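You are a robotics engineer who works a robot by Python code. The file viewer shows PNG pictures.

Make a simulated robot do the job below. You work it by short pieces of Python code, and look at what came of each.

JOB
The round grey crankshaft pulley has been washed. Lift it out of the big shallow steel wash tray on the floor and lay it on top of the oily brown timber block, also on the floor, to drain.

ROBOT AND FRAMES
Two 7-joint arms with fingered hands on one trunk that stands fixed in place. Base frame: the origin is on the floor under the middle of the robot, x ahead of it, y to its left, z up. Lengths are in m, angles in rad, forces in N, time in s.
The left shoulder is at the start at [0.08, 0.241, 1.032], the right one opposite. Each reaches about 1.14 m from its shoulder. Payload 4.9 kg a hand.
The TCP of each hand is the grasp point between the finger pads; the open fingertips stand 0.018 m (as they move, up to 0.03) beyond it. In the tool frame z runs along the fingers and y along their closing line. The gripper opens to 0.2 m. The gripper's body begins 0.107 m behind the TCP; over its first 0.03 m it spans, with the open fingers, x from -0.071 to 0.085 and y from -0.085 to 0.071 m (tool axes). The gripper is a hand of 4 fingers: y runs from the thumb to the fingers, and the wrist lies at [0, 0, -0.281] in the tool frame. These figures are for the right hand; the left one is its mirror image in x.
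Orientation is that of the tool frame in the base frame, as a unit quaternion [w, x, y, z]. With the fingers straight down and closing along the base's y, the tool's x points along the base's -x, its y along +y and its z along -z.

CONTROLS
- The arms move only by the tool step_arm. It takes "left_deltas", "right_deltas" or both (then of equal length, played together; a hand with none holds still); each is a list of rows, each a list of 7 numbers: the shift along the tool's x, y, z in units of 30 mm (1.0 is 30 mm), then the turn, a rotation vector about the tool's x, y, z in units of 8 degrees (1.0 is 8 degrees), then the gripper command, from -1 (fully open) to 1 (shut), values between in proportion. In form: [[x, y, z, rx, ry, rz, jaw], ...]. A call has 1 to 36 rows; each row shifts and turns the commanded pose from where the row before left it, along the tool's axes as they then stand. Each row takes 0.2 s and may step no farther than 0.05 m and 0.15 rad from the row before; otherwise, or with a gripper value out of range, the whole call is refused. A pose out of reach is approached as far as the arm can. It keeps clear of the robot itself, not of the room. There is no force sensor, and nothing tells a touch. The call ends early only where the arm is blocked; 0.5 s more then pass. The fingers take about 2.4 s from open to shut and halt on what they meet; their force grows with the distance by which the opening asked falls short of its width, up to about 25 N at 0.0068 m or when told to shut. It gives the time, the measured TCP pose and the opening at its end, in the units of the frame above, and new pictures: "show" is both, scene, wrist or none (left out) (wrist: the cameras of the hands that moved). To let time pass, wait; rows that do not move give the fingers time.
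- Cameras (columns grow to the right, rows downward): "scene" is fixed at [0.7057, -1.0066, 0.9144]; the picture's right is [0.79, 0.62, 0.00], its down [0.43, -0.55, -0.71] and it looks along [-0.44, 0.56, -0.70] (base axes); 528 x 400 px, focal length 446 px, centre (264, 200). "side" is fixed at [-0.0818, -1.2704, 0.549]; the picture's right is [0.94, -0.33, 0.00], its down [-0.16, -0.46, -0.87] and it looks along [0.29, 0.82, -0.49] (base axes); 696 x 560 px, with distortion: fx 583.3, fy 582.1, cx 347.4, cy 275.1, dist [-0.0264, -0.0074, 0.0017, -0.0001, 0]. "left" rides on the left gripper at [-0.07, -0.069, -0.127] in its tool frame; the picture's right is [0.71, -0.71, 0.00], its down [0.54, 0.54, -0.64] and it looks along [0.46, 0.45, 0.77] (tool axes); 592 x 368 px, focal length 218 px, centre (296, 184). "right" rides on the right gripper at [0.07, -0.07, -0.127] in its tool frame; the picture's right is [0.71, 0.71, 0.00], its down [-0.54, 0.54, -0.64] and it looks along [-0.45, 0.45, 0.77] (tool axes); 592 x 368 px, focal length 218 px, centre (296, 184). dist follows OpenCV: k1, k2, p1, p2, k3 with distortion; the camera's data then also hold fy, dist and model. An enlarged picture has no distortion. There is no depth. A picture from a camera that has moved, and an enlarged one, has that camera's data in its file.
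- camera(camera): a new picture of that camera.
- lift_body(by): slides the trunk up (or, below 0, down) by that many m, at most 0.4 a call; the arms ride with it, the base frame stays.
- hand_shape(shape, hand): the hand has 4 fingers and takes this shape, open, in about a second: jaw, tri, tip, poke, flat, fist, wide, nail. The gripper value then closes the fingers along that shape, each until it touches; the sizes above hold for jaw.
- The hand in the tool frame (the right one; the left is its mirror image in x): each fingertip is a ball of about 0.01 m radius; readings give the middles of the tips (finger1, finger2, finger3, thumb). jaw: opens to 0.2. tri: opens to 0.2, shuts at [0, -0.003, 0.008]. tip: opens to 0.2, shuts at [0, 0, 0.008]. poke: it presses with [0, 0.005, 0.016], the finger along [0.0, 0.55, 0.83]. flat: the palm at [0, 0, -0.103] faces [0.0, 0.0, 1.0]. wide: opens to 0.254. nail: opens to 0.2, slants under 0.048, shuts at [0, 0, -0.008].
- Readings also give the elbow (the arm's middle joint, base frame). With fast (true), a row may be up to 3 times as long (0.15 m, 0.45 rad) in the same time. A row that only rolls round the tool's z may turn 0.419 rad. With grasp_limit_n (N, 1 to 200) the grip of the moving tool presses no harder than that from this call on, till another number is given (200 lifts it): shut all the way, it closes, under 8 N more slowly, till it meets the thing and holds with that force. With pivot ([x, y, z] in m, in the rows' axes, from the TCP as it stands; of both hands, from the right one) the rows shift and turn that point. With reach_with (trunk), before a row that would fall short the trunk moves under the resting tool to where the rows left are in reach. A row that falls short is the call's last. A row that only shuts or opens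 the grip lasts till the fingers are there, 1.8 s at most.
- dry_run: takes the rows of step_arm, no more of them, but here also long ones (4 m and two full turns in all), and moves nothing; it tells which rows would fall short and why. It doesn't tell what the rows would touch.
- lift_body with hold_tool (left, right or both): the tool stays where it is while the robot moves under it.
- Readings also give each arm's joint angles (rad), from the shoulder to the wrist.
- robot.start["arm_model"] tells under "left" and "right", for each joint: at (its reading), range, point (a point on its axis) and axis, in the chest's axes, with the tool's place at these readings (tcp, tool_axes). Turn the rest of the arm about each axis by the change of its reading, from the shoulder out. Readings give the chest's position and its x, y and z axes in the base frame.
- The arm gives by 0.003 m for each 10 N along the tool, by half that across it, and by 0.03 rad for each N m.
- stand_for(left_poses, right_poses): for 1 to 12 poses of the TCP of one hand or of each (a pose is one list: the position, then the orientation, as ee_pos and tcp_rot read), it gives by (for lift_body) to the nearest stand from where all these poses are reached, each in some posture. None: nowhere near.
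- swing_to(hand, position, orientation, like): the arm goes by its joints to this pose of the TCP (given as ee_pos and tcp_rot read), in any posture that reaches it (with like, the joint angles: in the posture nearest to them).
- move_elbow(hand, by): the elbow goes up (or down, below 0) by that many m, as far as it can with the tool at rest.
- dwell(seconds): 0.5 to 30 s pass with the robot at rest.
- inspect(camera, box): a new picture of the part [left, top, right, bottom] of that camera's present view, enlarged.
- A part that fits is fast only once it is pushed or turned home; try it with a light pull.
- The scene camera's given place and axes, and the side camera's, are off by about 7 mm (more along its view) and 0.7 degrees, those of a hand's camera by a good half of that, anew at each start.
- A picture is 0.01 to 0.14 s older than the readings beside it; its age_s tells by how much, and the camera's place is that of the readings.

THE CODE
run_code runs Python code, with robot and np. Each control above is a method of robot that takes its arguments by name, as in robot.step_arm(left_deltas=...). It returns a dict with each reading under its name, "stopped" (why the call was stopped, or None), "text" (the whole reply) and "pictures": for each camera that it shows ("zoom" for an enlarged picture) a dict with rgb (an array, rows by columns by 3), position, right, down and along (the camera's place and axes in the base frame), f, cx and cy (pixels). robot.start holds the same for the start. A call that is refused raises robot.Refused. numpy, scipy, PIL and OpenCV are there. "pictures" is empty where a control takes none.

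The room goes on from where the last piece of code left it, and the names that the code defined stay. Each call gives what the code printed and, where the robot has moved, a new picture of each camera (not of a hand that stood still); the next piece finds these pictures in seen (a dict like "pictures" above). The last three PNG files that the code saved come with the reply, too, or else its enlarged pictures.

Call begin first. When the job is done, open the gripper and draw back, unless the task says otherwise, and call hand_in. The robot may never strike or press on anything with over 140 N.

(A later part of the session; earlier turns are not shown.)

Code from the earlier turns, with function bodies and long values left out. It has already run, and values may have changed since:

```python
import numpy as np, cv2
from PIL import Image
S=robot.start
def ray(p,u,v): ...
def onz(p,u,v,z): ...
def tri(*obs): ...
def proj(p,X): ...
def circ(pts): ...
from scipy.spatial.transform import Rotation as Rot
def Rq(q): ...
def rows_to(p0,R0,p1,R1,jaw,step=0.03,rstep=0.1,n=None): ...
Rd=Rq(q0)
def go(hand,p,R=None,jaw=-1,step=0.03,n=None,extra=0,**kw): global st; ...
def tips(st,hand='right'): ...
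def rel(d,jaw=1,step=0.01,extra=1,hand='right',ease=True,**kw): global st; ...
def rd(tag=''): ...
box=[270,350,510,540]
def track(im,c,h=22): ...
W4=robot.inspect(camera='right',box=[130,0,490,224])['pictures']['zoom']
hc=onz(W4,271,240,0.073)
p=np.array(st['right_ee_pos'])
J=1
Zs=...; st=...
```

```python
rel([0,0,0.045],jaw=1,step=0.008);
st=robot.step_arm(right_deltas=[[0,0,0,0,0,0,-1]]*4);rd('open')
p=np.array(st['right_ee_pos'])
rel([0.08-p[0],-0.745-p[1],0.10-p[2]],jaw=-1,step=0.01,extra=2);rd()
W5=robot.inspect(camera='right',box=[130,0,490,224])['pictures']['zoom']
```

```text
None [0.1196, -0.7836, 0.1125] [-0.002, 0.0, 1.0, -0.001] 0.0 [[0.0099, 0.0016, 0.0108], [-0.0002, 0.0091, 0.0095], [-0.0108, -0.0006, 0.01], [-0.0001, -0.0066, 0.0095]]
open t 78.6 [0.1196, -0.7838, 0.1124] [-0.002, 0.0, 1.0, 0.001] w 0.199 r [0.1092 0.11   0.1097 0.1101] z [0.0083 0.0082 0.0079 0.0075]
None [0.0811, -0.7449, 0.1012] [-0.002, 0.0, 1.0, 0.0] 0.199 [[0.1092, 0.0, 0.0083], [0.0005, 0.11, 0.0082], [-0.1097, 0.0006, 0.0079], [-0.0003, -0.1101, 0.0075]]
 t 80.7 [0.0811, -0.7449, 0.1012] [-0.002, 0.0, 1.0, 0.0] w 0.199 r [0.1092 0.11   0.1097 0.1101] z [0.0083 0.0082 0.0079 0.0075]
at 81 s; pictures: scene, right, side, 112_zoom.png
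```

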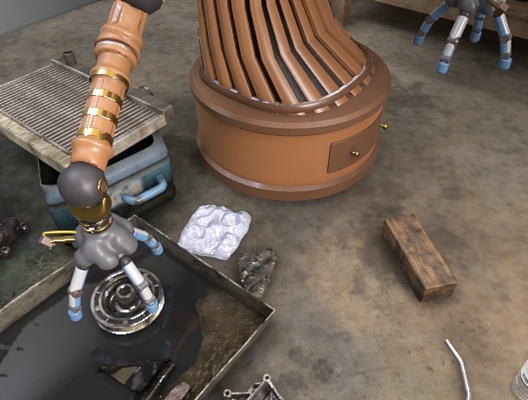

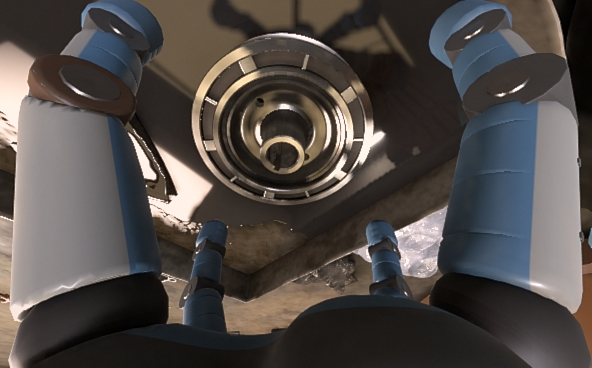

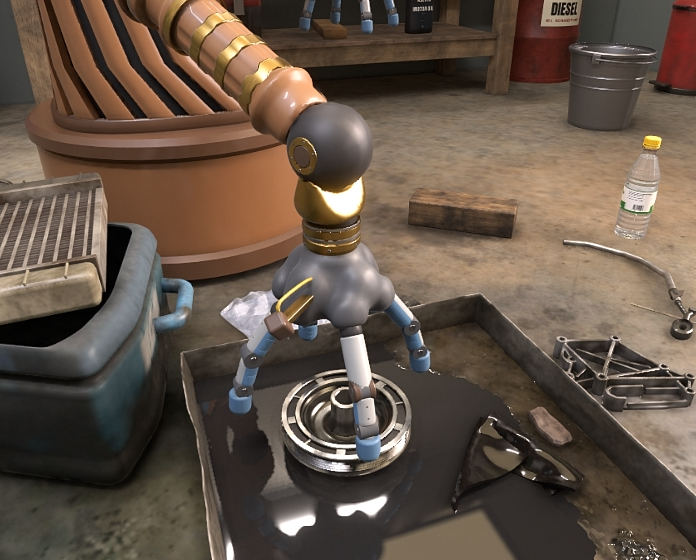

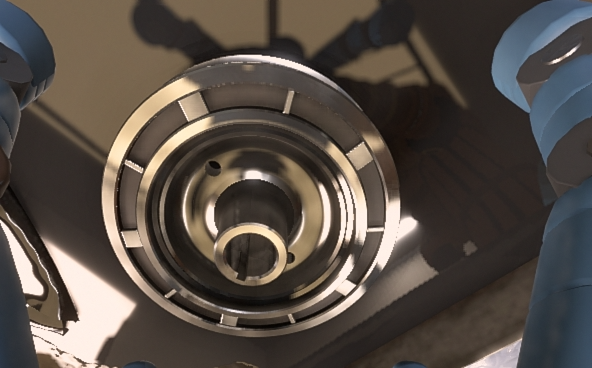

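```python
m5=[(193,107),(360,155),(345,288),(229,320),(131,239)]
c5=circ([onz(W5,*a,0.048) for a in m5]);print(c5[:2])
tgt=c5[0]+np.array([0.001,0.002])
p=np.array(st['right_ee_pos'])
rel([tgt[0]-p[0],tgt[1]-p[1],-0.02],jaw=-1,step=0.01,extra=1)
p=np.array(st['right_ee_pos'])
rel([0,0,0.035-p[2]],jaw=-1,step=0.008,extra=2);rd('down')
st=robot.step_arm(right_deltas=[[0,0,0,0,0,0,1]]*6,grasp_limit_n=200);rd('shut')
st=robot.dwell(seconds=2);rd('dw')
box=[230,330,470,520]
Zs=robot.inspect(camera='side',box=box)['pictures']['zoom'];ref=Zs['rgb'].copy()
J=1
for i in range(2):
    st=robot.step_arm(right_deltas=[[0,0,-0.0025/0.03,0,0,0,J]]*2+[[0,0,0,0,0,0,J]]*3);rd(i)
    Zs=robot.inspect(camera='side',box=box)['pictures']['zoom']
    tr=[track(Zs['rgb'],c) for c in [(321,357),(181,265),(470,280)]];print('   ',tr)
```

```text
(array([ 0.0897, -0.7508]), np.float64(0.06943163978847872))
None [0.0902, -0.7489, 0.082] [-0.002, 0.0, 1.0, 0.001] 0.199 [[0.1092, 0.0, 0.0083], [0.0005, 0.11, 0.0082], [-0.1097, 0.0006, 0.0079], [-0.0003, -0.1101, 0.0075]]
None [0.0899, -0.7481, 0.0345] [-0.002, 0.0, 1.0, 0.001] 0.199 [[0.1092, 0.0, 0.0083], [0.0005, 0.11, 0.0082], [-0.1097, 0.0006, 0.0079], [-0.0003, -0.1101, 0.0075]]
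down t 83.9 [0.0899, -0.7481, 0.0345] [-0.002, 0.0, 1.0, 0.001] w 0.199 r [0.1092 0.11   0.1097 0.1101] z [0.0083 0.0082 0.0079 0.0075]
shut t 87.5 [0.0901, -0.7479, 0.0342] [-0.002, 0.0, 1.0, 0.0] w 0.1518 r [0.0814 0.0872 0.0919 0.0848] z [0.0081 0.0078 0.0078 0.0086]
dw t 89.5 [0.0902, -0.7479, 0.0342] [-0.001, 0.001, 1.0, 0.0] w 0.1518 r [0.0814 0.0872 0.0901 0.0848] z [0.0081 0.0078 0.0074 0.0086]
0 t 90.8 [0.0912, -0.7489, 0.0371] [-0.002, 0.002, 1.0, 0.0] w 0.1516 r [0.0814 0.0876 0.0916 0.0851] z [0.0081 0.0071 0.0074 0.0083]
    [(1, -1, 0.97), (1, 0, 0.98), (1, -1, 0.97)]
1 t 91.8 [0.0902, -0.7482, 0.042] [-0.002, 0.002, 1.0, 0.0] w 0.1516 r [0.0811 0.086  0.0916 0.0851] z [0.0078 0.0082 0.0074 0.0083]
    [(1, -1, 0.89), (1, -1, 0.98), (1, -1, 0.96)]
at 92 s; pictures: scene, right, side, 118_zoom.png, 120_zoom.png, 122_zoom.png
```

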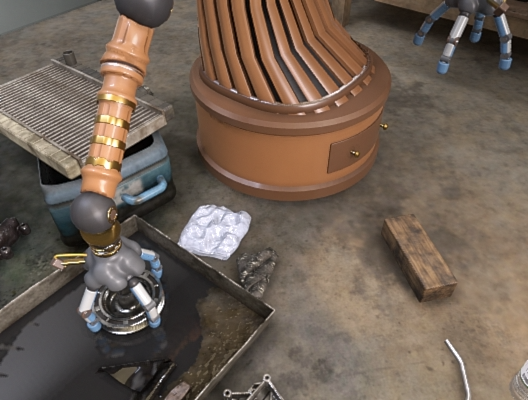

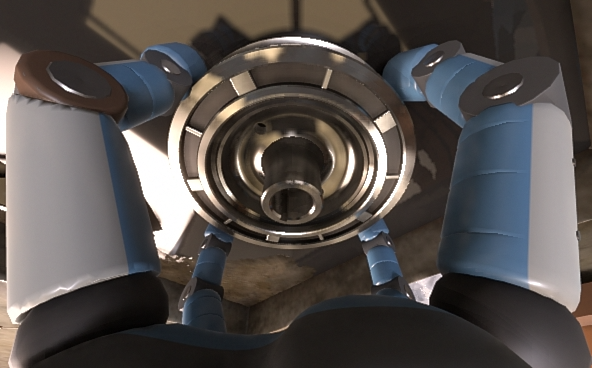

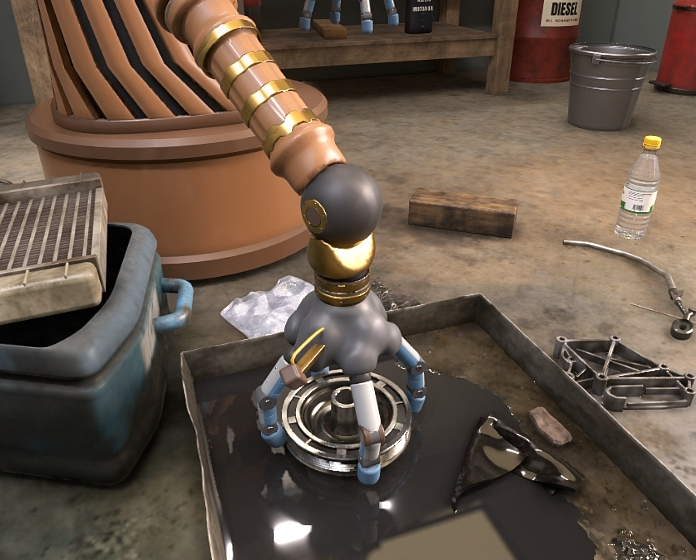

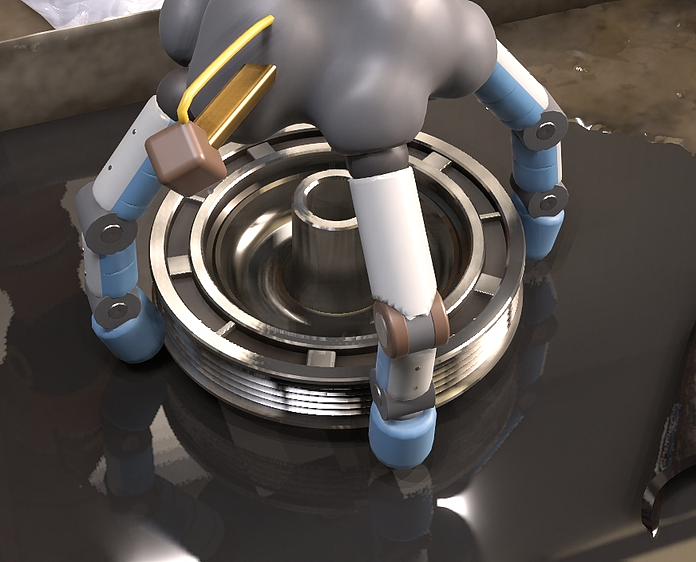

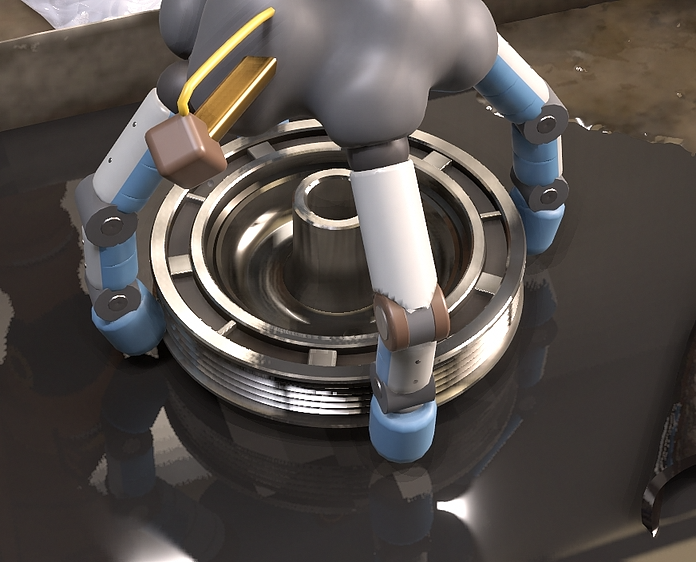

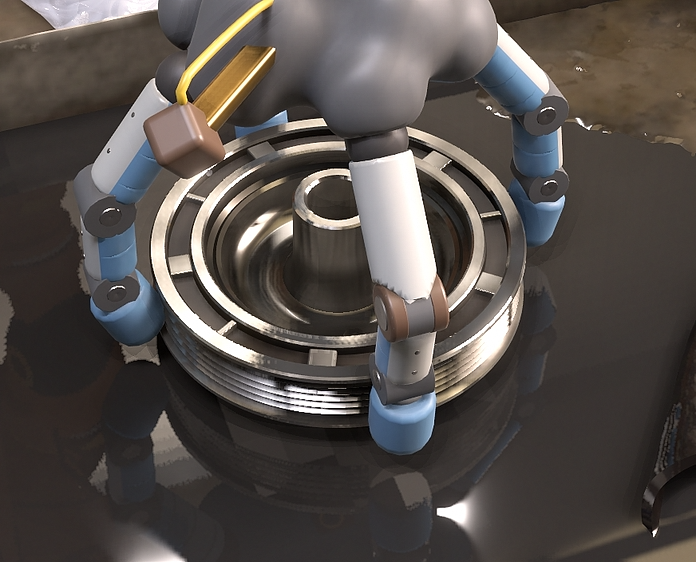

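```python
def zmove(dz,J,wait=4,**kw):
    global st
    n=max(1,int(np.ceil(abs(dz)/0.003)))
    st=robot.step_arm(right_deltas=[[0,0,-dz/n/0.03,0,0,0,J]]*n+[[0,0,0,0,0,0,J]]*wait,**kw)
    return st['right_ee_pos'][2]
# commanded z is now about 0.0445
res={}
for lim,J in ((200,1),(15,1),(8,1),(None,-0.8)):
    st=robot.step_arm(right_deltas=[[0,0,0,0,0,0,-0.8]]*2)
    if lim: 
        st=robot.step_arm(right_deltas=[[0,0,0,0,0,0,J]]*6,grasp_limit_n=lim)
    rd(lim)
    zs=[]
    for k in range(3):
        zs.append(zmove(-0.009,J));zs.append(zmove(0.009,J))
    zs=np.array(zs);res[lim]=zs;print(lim,zs,'travel',zs[1::2].mean()-zs[0::2].mean(),st['right_gripper_width'])
```

```text
200 t 96.0 [0.0894, -0.7484, 0.0454] [-0.001, 0.001, 1.0, -0.001] w 0.1529 r [0.0795 0.0874 0.0913 0.0851] z [0.0079 0.009  0.0088 0.0091]
200 [0.0392 0.0429 0.0401 0.0423 0.0389 0.0424] travel 0.003133333333333335 0.152
15 t 109.4 [0.0899, -0.7484, 0.0449] [-0.002, 0.0, 1.0, 0.001] w 0.1527 r [0.0802 0.0872 0.0919 0.0847] z [0.0078 0.0084 0.0078 0.0084]
15 [0.0379 0.0438 0.0378 0.0441 0.0384 0.0448] travel 0.006200000000000004 0.152
8 t 123.9 [0.0909, -0.7491, 0.0439] [-0.002, 0.0, 1.0, 0.001] w 0.1551 r [0.081  0.0876 0.092  0.0856] z [0.0083 0.0094 0.0092 0.0079]
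8 [0.0373 0.0447 0.0363 0.0444 0.0355 0.0446] travel 0.008199999999999999 0.1546
None t 134.8 [0.091, -0.7476, 0.0451] [-0.002, 0.0, 1.0, 0.001] w 0.1802 r [0.0993 0.0994 0.0999 0.1009] z [0.0086 0.0081 0.0088 0.0076]
None [0.0364 0.0458 0.0365 0.0438 0.0361 0.0439] travel 0.008166666666666676 0.1802
at 144 s; pictures: scene, right, side
```

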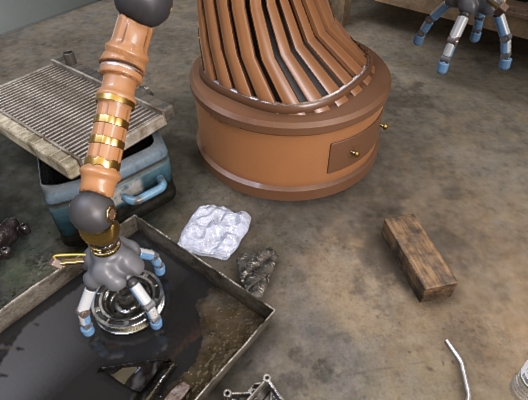

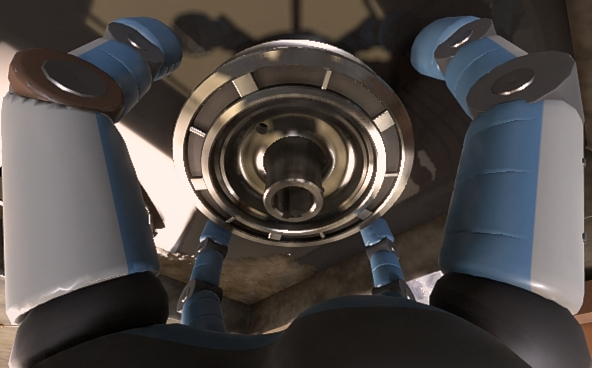

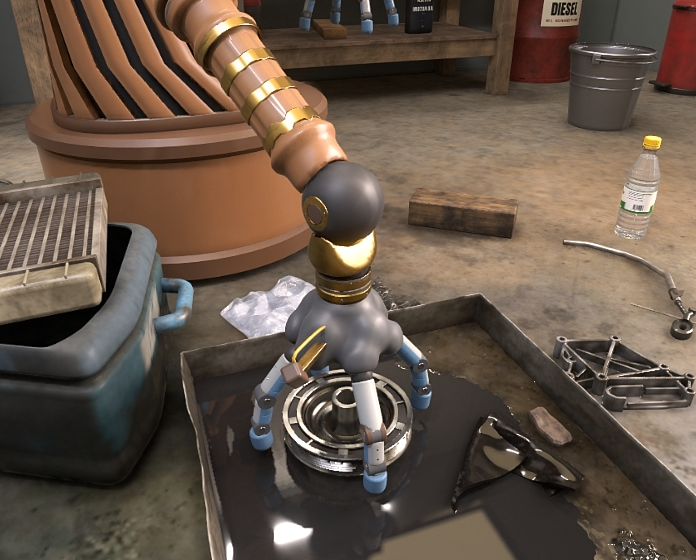

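```python
cmdP=np.array([0.0905,-0.7480,0.0447]);cmdR=Rq([-0.002,0,1,0.001])
def mkrows(poses,jaw,P0=None,R0=None):
    P=cmdP.copy() if P0 is None else np.array(P0,float);R=cmdR if R0 is None else R0
    rows=[]
    for i,(p,Rn) in enumerate(poses):
        j=jaw[i] if hasattr(jaw,'__len__') else jaw
        d=R.inv().apply(np.array(p)-P)/0.03;rv=(R.inv()*Rn).as_rotvec()/np.radians(8)
        rows.append([float(x) for x in d]+[float(x) for x in rv]+[float(j)]);P=np.array(p,float);R=Rn
    return rows
def play(poses,jaw,wait=2,**kw):
    global st,cmdP,cmdR
    poses=list(poses)+[poses[-1]]*wait
    if hasattr(jaw,'__len__'): jaw=list(jaw)+[jaw[-1]]*wait
    rows=mkrows(poses,jaw)
    for k in range(0,len(rows),36):
        st=robot.step_arm(right_deltas=rows[k:k+36],**kw)
        if st['stopped']:
            print('STOPPED',st['stopped']);print(st['text'][:600])
            cmdP=np.array(st['right_ee_pos']);cmdR=Rq(st['right_tcp_rot']);return False
    cmdP=np.array(poses[-1][0],float);cmdR=poses[-1][1];return True
def lin(p,R,step=0.01,rstep=0.08,P0=None,R0=None,ease=False):
    P=cmdP if P0 is None else np.array(P0,float);Ra=cmdR if R0 is None else R0
    p=np.array(p,float);rv=(Ra.inv()*R).as_rotvec()
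    n=max(1,int(np.ceil(max(np.linalg.norm(p-P)/step,np.linalg.norm(rv)/rstep))))
    if ease:
        n=int(np.ceil(n*1.5));ts=[0.5-0.5*np.cos(np.pi*(i+1)/n) for i in range(n)]
    else: ts=[(i+1)/n for i in range(n)]
    return [(P+(p-P)*t,Ra*Rot.from_rotvec(rv*t)) for t in ts]
def rd(tag=''):
    f=np.array(st['right_fingertips']);Rm=Rq(st['right_tcp_rot'])
    print(tag,'t',st['time_s'],'p',np.array(st['right_ee_pos']),'err mm',np.round((np.array(st['right_ee_pos'])-cmdP)*1e3,1),'rot deg',np.round(np.degrees((Rm*cmdR.inv()).as_rotvec()),1),'w',st['right_gripper_width'],'r',np.hypot(f[:,0],f[:,1]),'z',f[:,2])
def RR(th,yaw=-45): return Rot.from_euler('x',-th,degrees=True)*Rot.from_euler('z',yaw,degrees=True)*Rd
pc=np.array([0.094,-0.749]);zf=0.012;rp=0.078
piv=np.array([pc[0],pc[1]+rp,zf])
P10=np.array([pc[0],pc[1]+0.0014,0.042])
def tiltpose(phi,alpha=10,P=P10,pv=piv):
    return (pv+Rot.from_euler('x',-phi,degrees=True).apply(P-pv),RR(alpha+phi))
poses=lin([pc[0],pc[1],0.045],RR(0),rstep=0.14)+[(P10,RR(5)),(P10,RR(10))]+[tiltpose(p) for p in range(7,71,7)]
pl,Rl=poses[-1]
poses+=lin(pl+[0,0,0.15],Rl,step=0.04,P0=pl,R0=Rl)+lin(pl+[0,0,0.3],RR(120),step=0.04,rstep=0.14,P0=pl+[0,0,0.15],R0=Rl)
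print(len(poses),pl);print(robot.dry_run(right_deltas=mkrows(poses,-0.8))['text'])
print('bin handle',tri((S['pictures']['side'],186,290),(S['pictures']['scene'],163,181)))
```

```text
27 [ 0.094  -0.669   0.0942]
every row is in reach
right fingertips at the last pose, as now bent (base frame): [[0.024, -0.713, 0.338], [0.164, -0.712, 0.337], [0.164, -0.642, 0.46], [0.023, -0.642, 0.46]]
bin handle (array([-0.0621, -0.4727,  0.1003]), [np.float64(0.004081881185330252), np.float64(0.004081881185330117)])
at 144 s; pictures: scene, side
```

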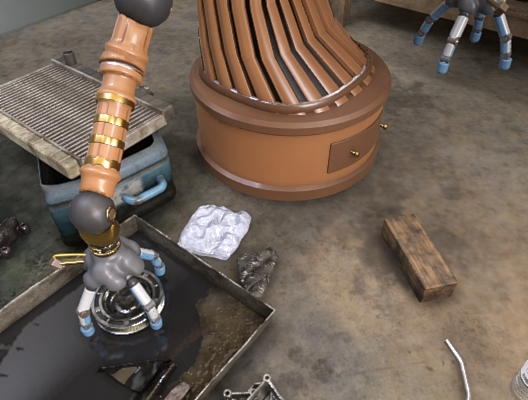

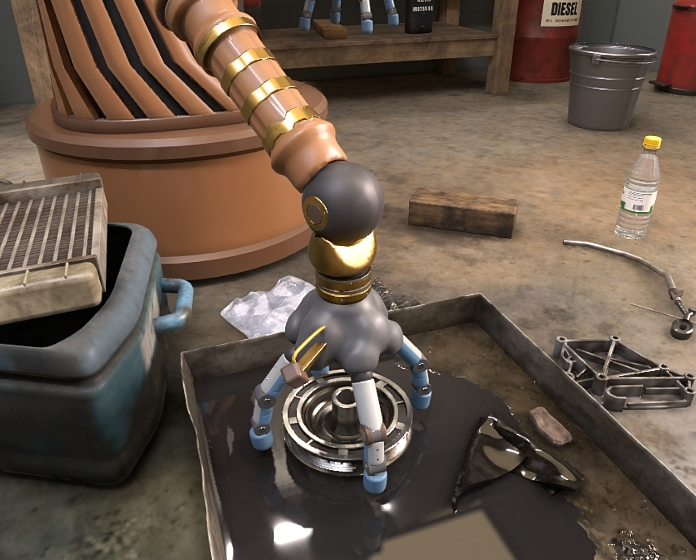

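```python
play(lin([pc[0],pc[1],0.045],RR(0),rstep=0.12),-0.85,grasp_limit_n=200);rd('yaw')
P10=np.array([pc[0],pc[1]+0.0013,0.042]);al=9
play(lin(P10,RR(al),rstep=0.05),-0.75);rd('lean')
J=-0.35
play([(cmdP,cmdR)]*4,J,grasp_limit_n=200);rd('shut')
Zs=robot.inspect(camera='side',box=box)['pictures']['zoom'];ref=Zs['rgb'].copy()
for ph in (2,4):
    play([tiltpose(ph-1,al,P10),tiltpose(ph,al,P10)],J,wait=3);rd(ph)
    Zs=robot.inspect(camera='side',box=box)['pictures']['zoom']
    tr=[track(Zs['rgb'],c) for c in [(321,357),(181,265),(487,284)]];print('   ',tr)
```

```text
yaw t 145.6 p [ 0.0944 -0.7494  0.0447] err mm [ 0.4 -0.4 -0.3] rot deg [-0.1 -0.2  0.1] w 0.1839 r [0.102  0.1034 0.1017 0.1019] z [0.0081 0.0077 0.0081 0.0081]
lean t 147.0 p [ 0.0939 -0.7494  0.0424] err mm [-0.1 -1.7  0.4] rot deg [ 0.3 -0.1  0.2] w 0.175 r [0.0983 0.0975 0.0976 0.0969] z [0.0087 0.0083 0.0089 0.0079]
shut t 149.1 p [ 0.0948 -0.7482  0.0415] err mm [ 0.8 -0.5 -0.5] rot deg [ 0.7 -0.3  0.2] w 0.1536 r [0.0874 0.0869 0.0863 0.0853] z [0.0075 0.0087 0.0082 0.0082]
2 t 150.2 p [ 0.095  -0.7468  0.0434] err mm [ 1.  -0.2 -1.3] rot deg [ 1.5  0.1 -0.2] w 0.153 r [0.0874 0.0869 0.0858 0.0867] z [0.0075 0.0087 0.0084 0.009 ]
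    [(-4, -1, 0.97), (-3, -1, 0.71), (-3, -1, 0.96)]
4 t 151.3 p [ 0.0947 -0.7452  0.0461] err mm [ 0.7  0.2 -1.2] rot deg [ 1.6 -0.  -0.2] w 0.1529 r [0.0874 0.0869 0.0858 0.0867] z [0.0075 0.0087 0.0084 0.009 ]
    [(-6, -2, 0.95), (-11, -26, 0.58), (-6, -1, 0.94)]
at 151 s; pictures: scene, right, side, 161_zoom.png, 163_zoom.png, 165_zoom.png
```

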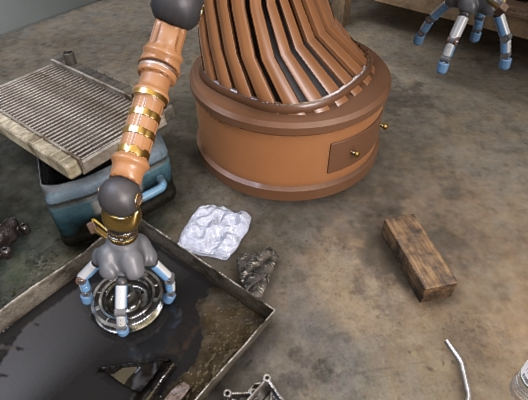

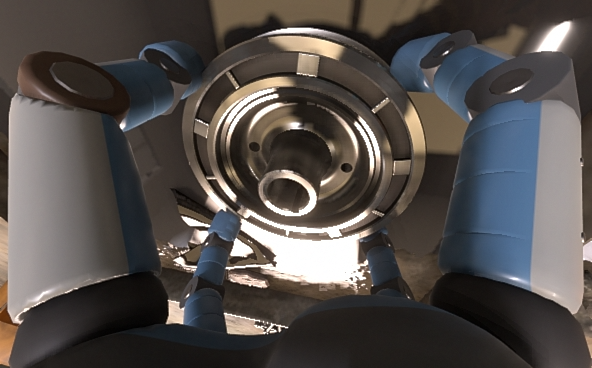

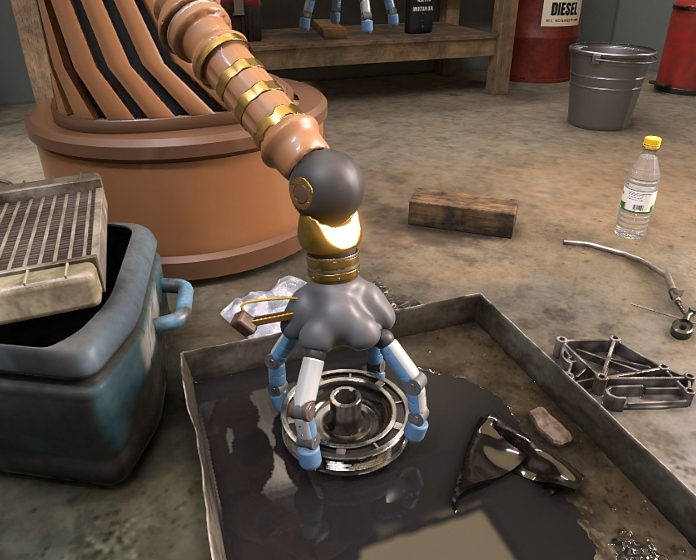

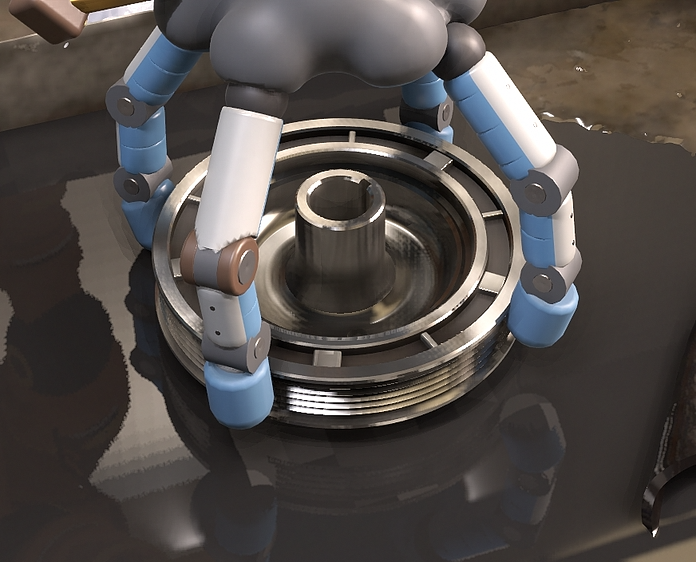

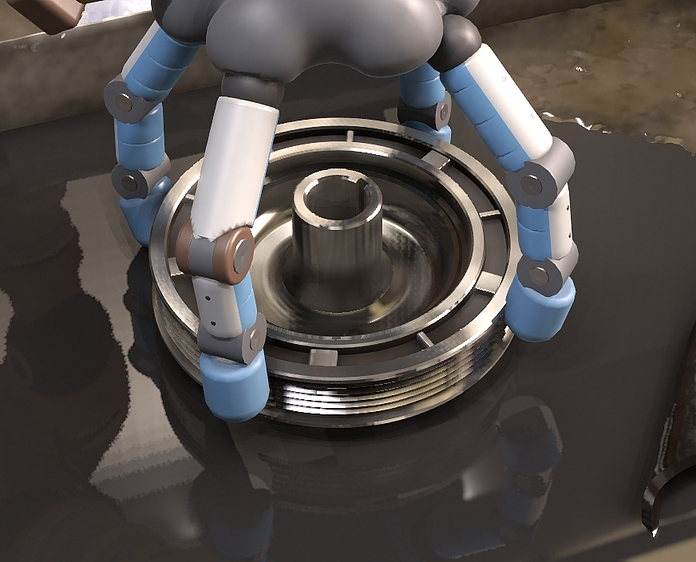

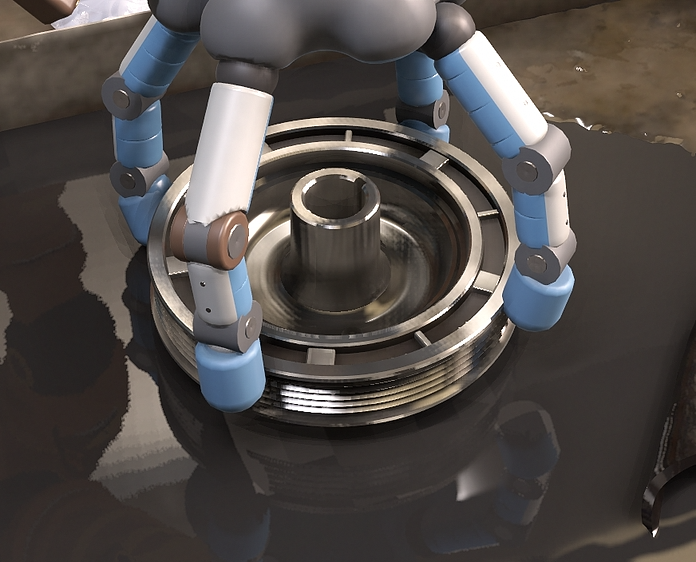

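```python
play([(cmdP,cmdR)]*2,-0.72);rd('open')
pc=np.array([0.094,-0.747])
def tipz(): return np.round(tips(st)[:,2],4)
for z in (0.046,0.0445,0.043,0.0415):
    play([(np.array([pc[0],pc[1]+0.002,z]),RR(12))],-0.72,wait=3);rd(z);print('    tips z',tipz())
Zs=robot.inspect(camera='side',box=[260,370,350,445])['pictures']['zoom']
```

```text
open t 153.1 p [ 0.0934 -0.7463  0.0464] err mm [-0.6 -0.9 -0.9] rot deg [ 0.1 -0.1 -0.1] w 0.1723 r [0.0959 0.0958 0.0952 0.0965] z [0.0087 0.0085 0.0073 0.0083]
0.046 t 154.0 p [ 0.0944 -0.7452  0.0461] err mm [ 0.4 -0.2  0.1] rot deg [-0.2 -0.1 -0.1] w 0.1723 r [0.0959 0.0958 0.0952 0.0965] z [0.0087 0.0085 0.0073 0.0083]
    tips z [0.0233 0.0236 0.0531 0.0524]
0.0445 t 154.9 p [ 0.093  -0.7467  0.045 ] err mm [-1.  -1.7  0.5] rot deg [-0.2  0.1 -0.1] w 0.1723 r [0.0959 0.0958 0.0952 0.0965] z [0.0087 0.0085 0.0073 0.0083]
    tips z [0.0224 0.0224 0.0518 0.0514]
0.043 t 155.8 p [ 0.0937 -0.7448  0.0421] err mm [-0.3  0.2 -0.9] rot deg [-0.2 -0.1 -0.1] w 0.1723 r [0.0959 0.0958 0.0952 0.0965] z [0.0087 0.0085 0.0073 0.0083]
    tips z [0.0193 0.0196 0.0491 0.0484]
0.0415 t 156.7 p [ 0.0946 -0.746   0.0408] err mm [ 0.6 -1.  -0.7] rot deg [-0.2  0.1 -0.1] w 0.1723 r [0.0959 0.0958 0.0952 0.0965] z [0.0087 0.0085 0.0073 0.0083]
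    tips z [0.0182 0.0182 0.0476 0.0472]
at 157 s; pictures: scene, right, side, 172_zoom.png
```

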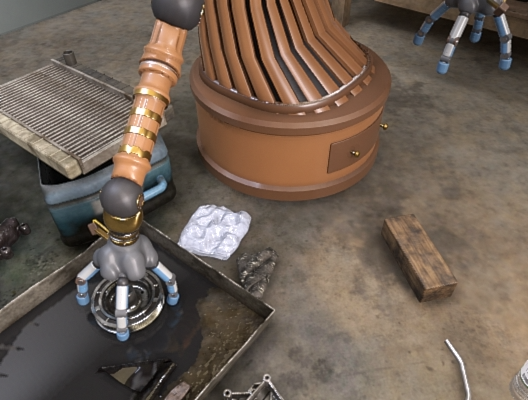

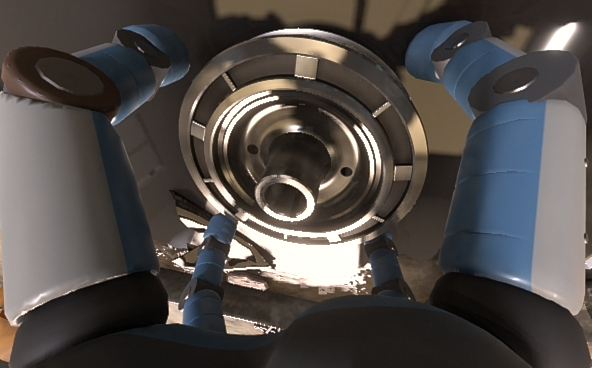

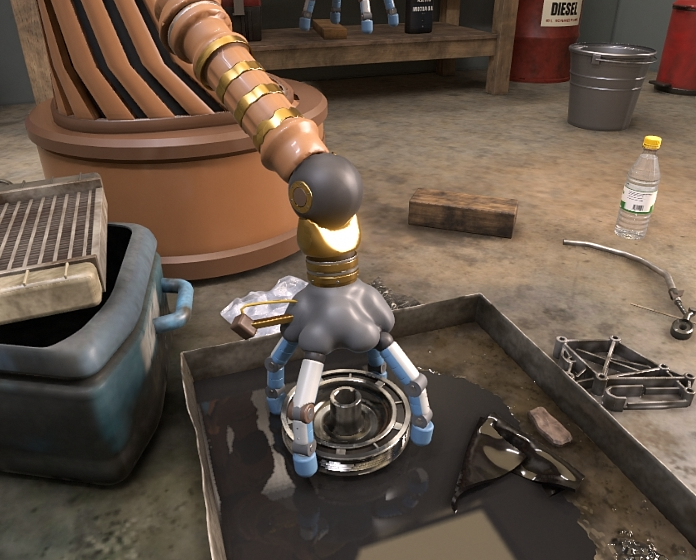

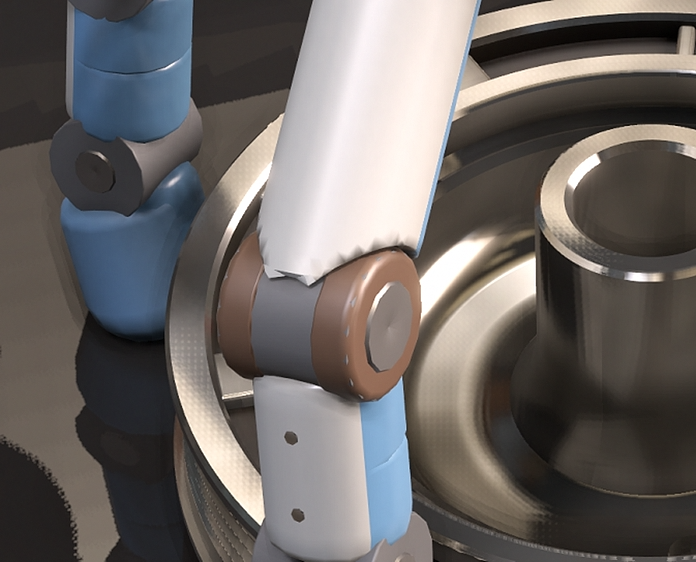

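```python
for z in (0.040,0.0385,0.037,0.0355,0.034):
    play([(np.array([pc[0],pc[1]+0.002,z]),RR(12))],-0.72,wait=3);rd(z);print('    tips z',tipz())
    e=st['right_ee_pos'][2]-z; rx=np.degrees((Rq(st['right_tcp_rot'])*cmdR.inv()).as_rotvec())[0]
    if e>0.0015 or abs(rx)>0.8: break
Zs=robot.inspect(camera='side',box=[260,370,350,445])['pictures']['zoom']
```

```text
0.04 t 157.6 p [ 0.0941 -0.7464  0.039 ] err mm [ 0.1 -1.4 -1. ] rot deg [-0.2  0.1 -0.1] w 0.1723 r [0.0959 0.0958 0.0952 0.0965] z [0.0087 0.0085 0.0073 0.0083]
    tips z [0.0164 0.0164 0.0458 0.0454]
0.0385 t 158.5 p [ 0.0949 -0.7461  0.0387] err mm [ 0.9 -1.1  0.2] rot deg [-0.2 -0.1 -0.1] w 0.1723 r [0.0959 0.0958 0.0952 0.0965] z [0.0087 0.0085 0.0073 0.0083]
    tips z [0.0159 0.0162 0.0457 0.045 ]
0.037 t 159.4 p [ 0.0932 -0.7454  0.038 ] err mm [-0.8 -0.4  1. ] rot deg [ 0.1 -0.  -0.2] w 0.1723 r [0.0959 0.0958 0.0952 0.0965] z [0.0087 0.0085 0.0073 0.0083]
    tips z [0.0155 0.0157 0.0446 0.044 ]
0.0355 t 160.6 p [ 0.0941 -0.7474  0.0368] err mm [ 0.1 -2.4  1.3] rot deg [ 0.4 -0.1 -0.1] w 0.1718 r [0.0959 0.0958 0.0952 0.0965] z [0.0087 0.0085 0.0073 0.0083]
    tips z [0.0147 0.015  0.043  0.0423]
0.034 t 161.5 p [ 0.094  -0.7477  0.0363] err mm [ 0.  -2.7  2.3] rot deg [ 0.7 -0.1 -0.3] w 0.1715 r [0.0959 0.0958 0.0952 0.0965] z [0.0087 0.0085 0.0073 0.0083]
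    tips z [0.0145 0.0148 0.0423 0.0415]
at 162 s; pictures: scene, right, side, 179_zoom.png
```

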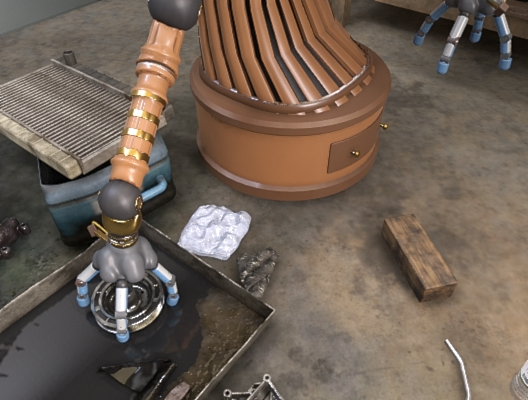

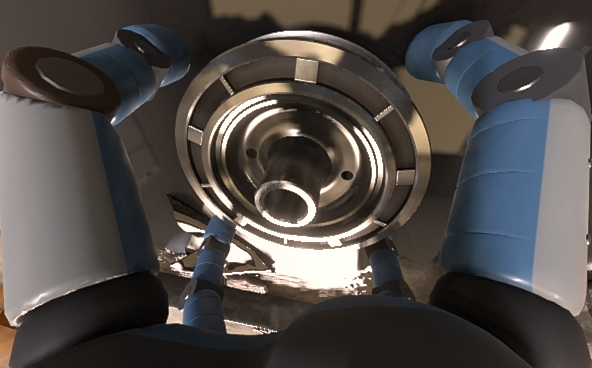

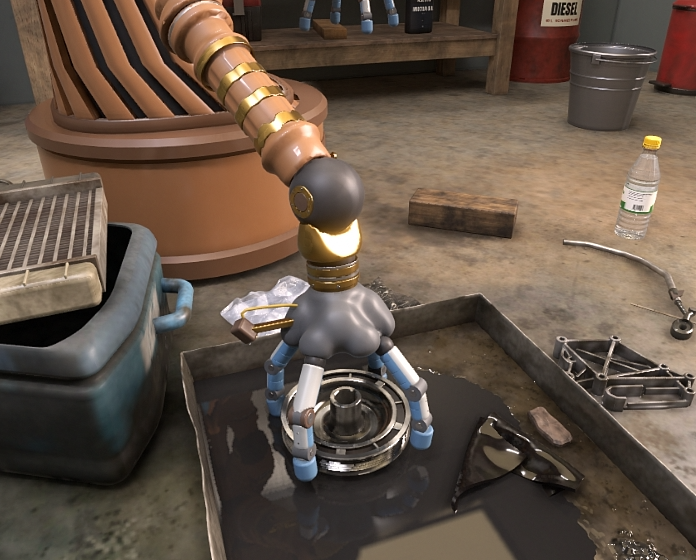

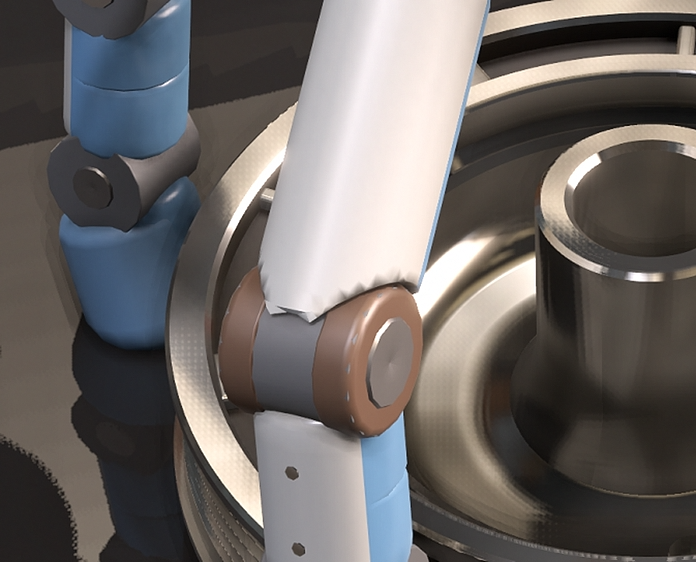

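```python
play(lin([pc[0],pc[1]+0.002,0.04],RR(12),step=0.004),-0.8,wait=0)
play(lin([pc[0],pc[1],0.032],RR(0),rstep=0.04),-0.8,wait=0)
play(lin([pc[0],pc[1],0.0240],RR(0),step=0.003),-0.8,wait=3);rd('floor');print(tipz())
J=-0.3
play([(cmdP,cmdR)]*5,J,grasp_limit_n=200);rd('shut');print(tipz())
st=robot.dwell(seconds=1.5);rd('dw')
Zs=robot.inspect(camera='side',box=box)['pictures']['zoom'];ref=Zs['rgb'].copy()
```

```text
floor t 165.3 p [ 0.0937 -0.7482  0.0239] err mm [-0.3 -1.2 -0.1] rot deg [-0.3 -0.1  0.1] w 0.1812 r [0.0997 0.1    0.1003 0.0997] z [0.0076 0.0091 0.0079 0.0077]
[0.0158 0.0146 0.0165 0.0164]
shut t 168.5 p [ 0.0929 -0.7478  0.0225] err mm [-1.1 -0.8 -1.5] rot deg [0.  0.  0.1] w 0.1342 r [0.0745 0.0731 0.0741 0.0806] z [0.0076 0.0069 0.0061 0.0064]
[0.0149 0.0156 0.0164 0.0161]
dw t 170.0 p [ 0.0929 -0.7478  0.0225] err mm [-1.1 -0.8 -1.5] rot deg [0.  0.  0.1] w 0.1342 r [0.0745 0.0731 0.0741 0.0806] z [0.0076 0.0069 0.0061 0.0064]
at 170 s; pictures: scene, right, side, 186_zoom.png
```

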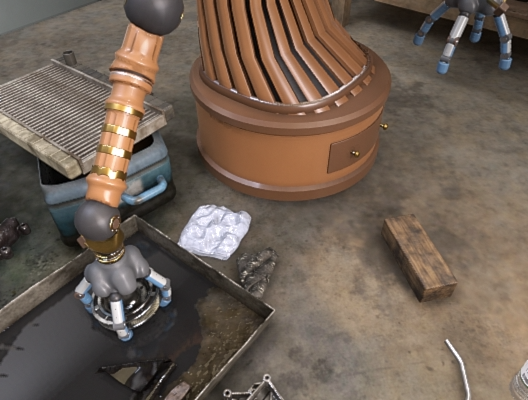

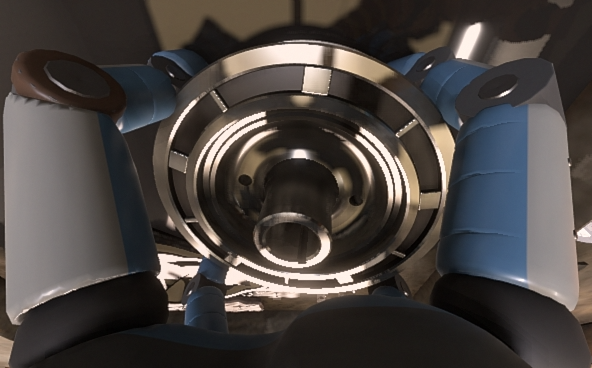

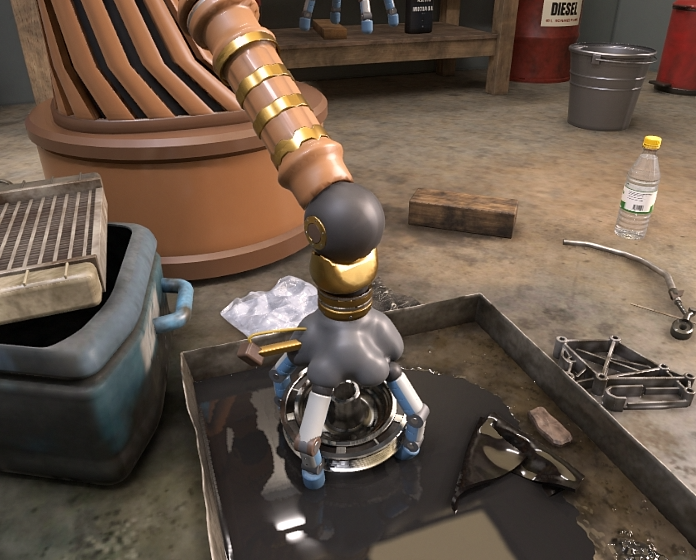

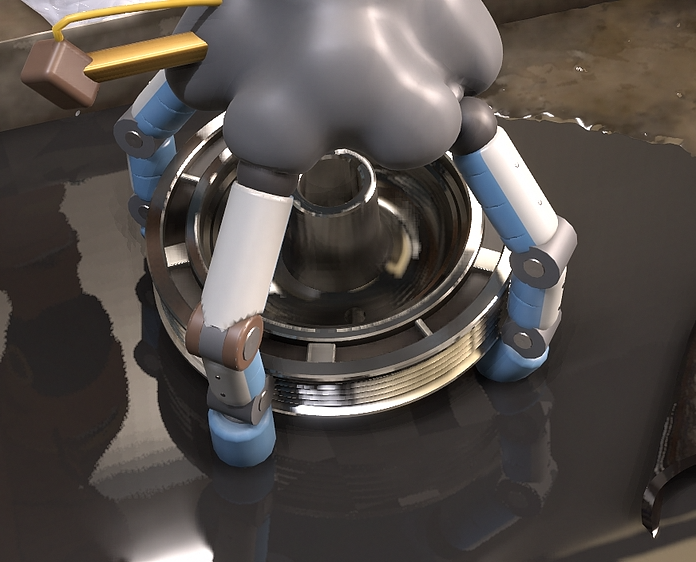

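```python
J=-0.15
play([(cmdP,cmdR)]*4,J);rd('shut');print(tipz())
play(lin(cmdP+[0,0,0.012],cmdR,step=0.002),J,wait=4);rd('lift');print(tipz())
Zs=robot.inspect(camera='side',box=box)['pictures']['zoom']
Zc=robot.inspect(camera='scene',box=[55,240,205,360])['pictures']['zoom']
```

```text
shut t 171.9 p [ 0.0927 -0.7477  0.0225] err mm [-1.3 -0.7 -1.5] rot deg [-0.1  0.1  0.1] w 0.1339 r [0.0738 0.0728 0.0723 0.0798] z [0.0075 0.0056 0.0072 0.0068]
[0.0151 0.0167 0.0152 0.0159]
lift t 174.9 p [ 0.0939 -0.7482  0.0347] err mm [-0.1 -1.2 -1.3] rot deg [ 0.1 -0.   0.1] w 0.13 r [0.0675 0.0657 0.0722 0.0798] z [0.0061 0.0037 0.0067 0.0068]
[0.0287 0.0311 0.0279 0.0278]
at 175 s; pictures: scene, right, side, 190_zoom.png, 191_zoom.png
```

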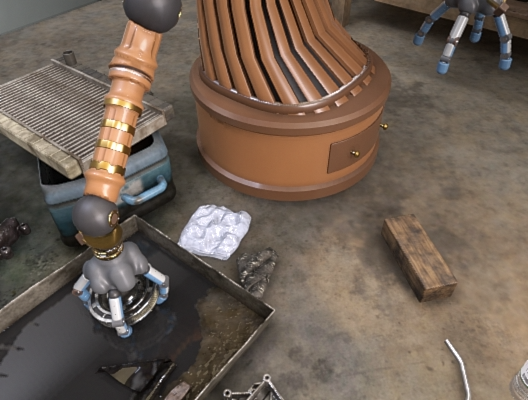

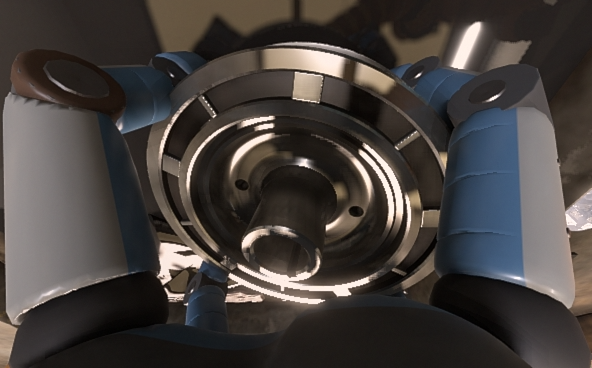

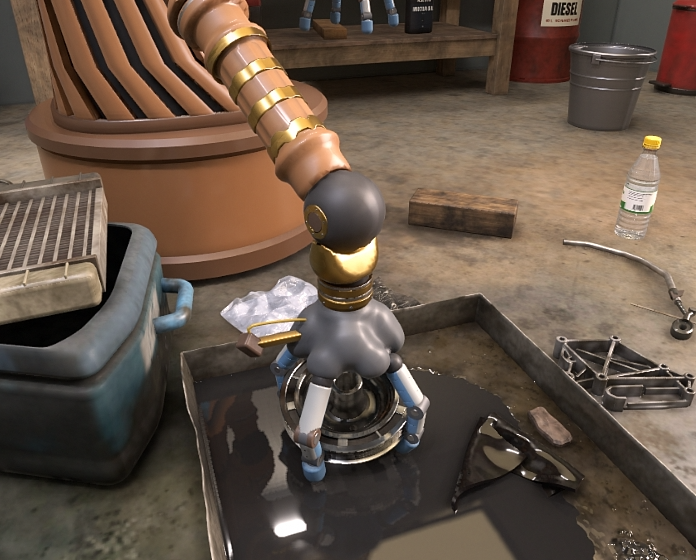

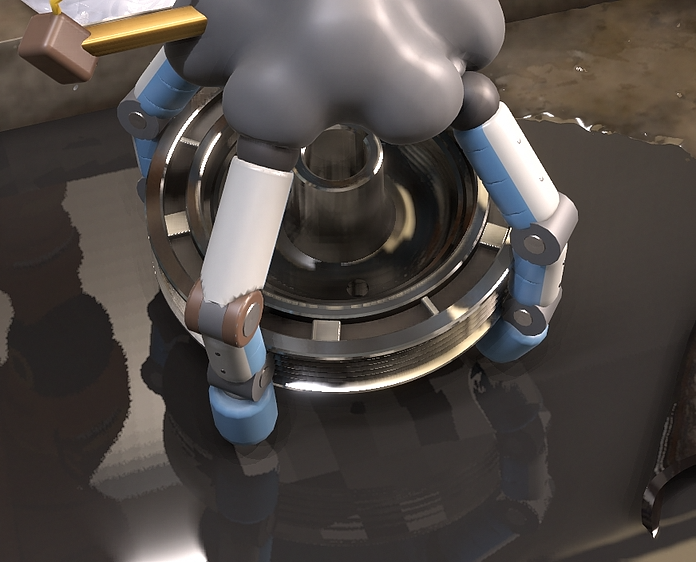

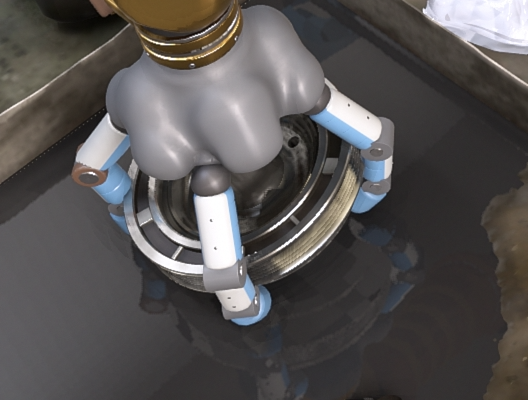

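```python
Wa=robot.camera(camera='right')['pictures']['right']
play(lin(cmdP+[0,0,0.02],cmdR,step=0.003),J,wait=4);rd('lift');print(tipz())
st=robot.dwell(seconds=3);rd('dw')
Wb=robot.camera(camera='right')['pictures']['right']
W6=robot.inspect(camera='right',box=[70,25,520,320])['pictures']['zoom']
Zs=robot.inspect(camera='side',box=[240,320,460,500])['pictures']['zoom']
Image.fromarray(W6['rgb']).save('w6.png');Image.fromarray(Zs['rgb']).save('zs.png')
```

```text
lift t 177.1 p [ 0.0942 -0.7477  0.0544] err mm [ 0.2 -0.7 -1.6] rot deg [0.  0.  0.1] w 0.1299 r [0.0675 0.0657 0.0719 0.0798] z [0.0061 0.0037 0.0068 0.0068]
[0.0483 0.0507 0.0476 0.0476]
dw t 180.1 p [ 0.0942 -0.7476  0.0543] err mm [ 0.2 -0.6 -1.7] rot deg [0.  0.  0.1] w 0.1299 r [0.0675 0.0657 0.0719 0.0798] z [0.0061 0.0037 0.0068 0.0068]
at 180 s; pictures: scene, right, side, w6.png, zs.png
```

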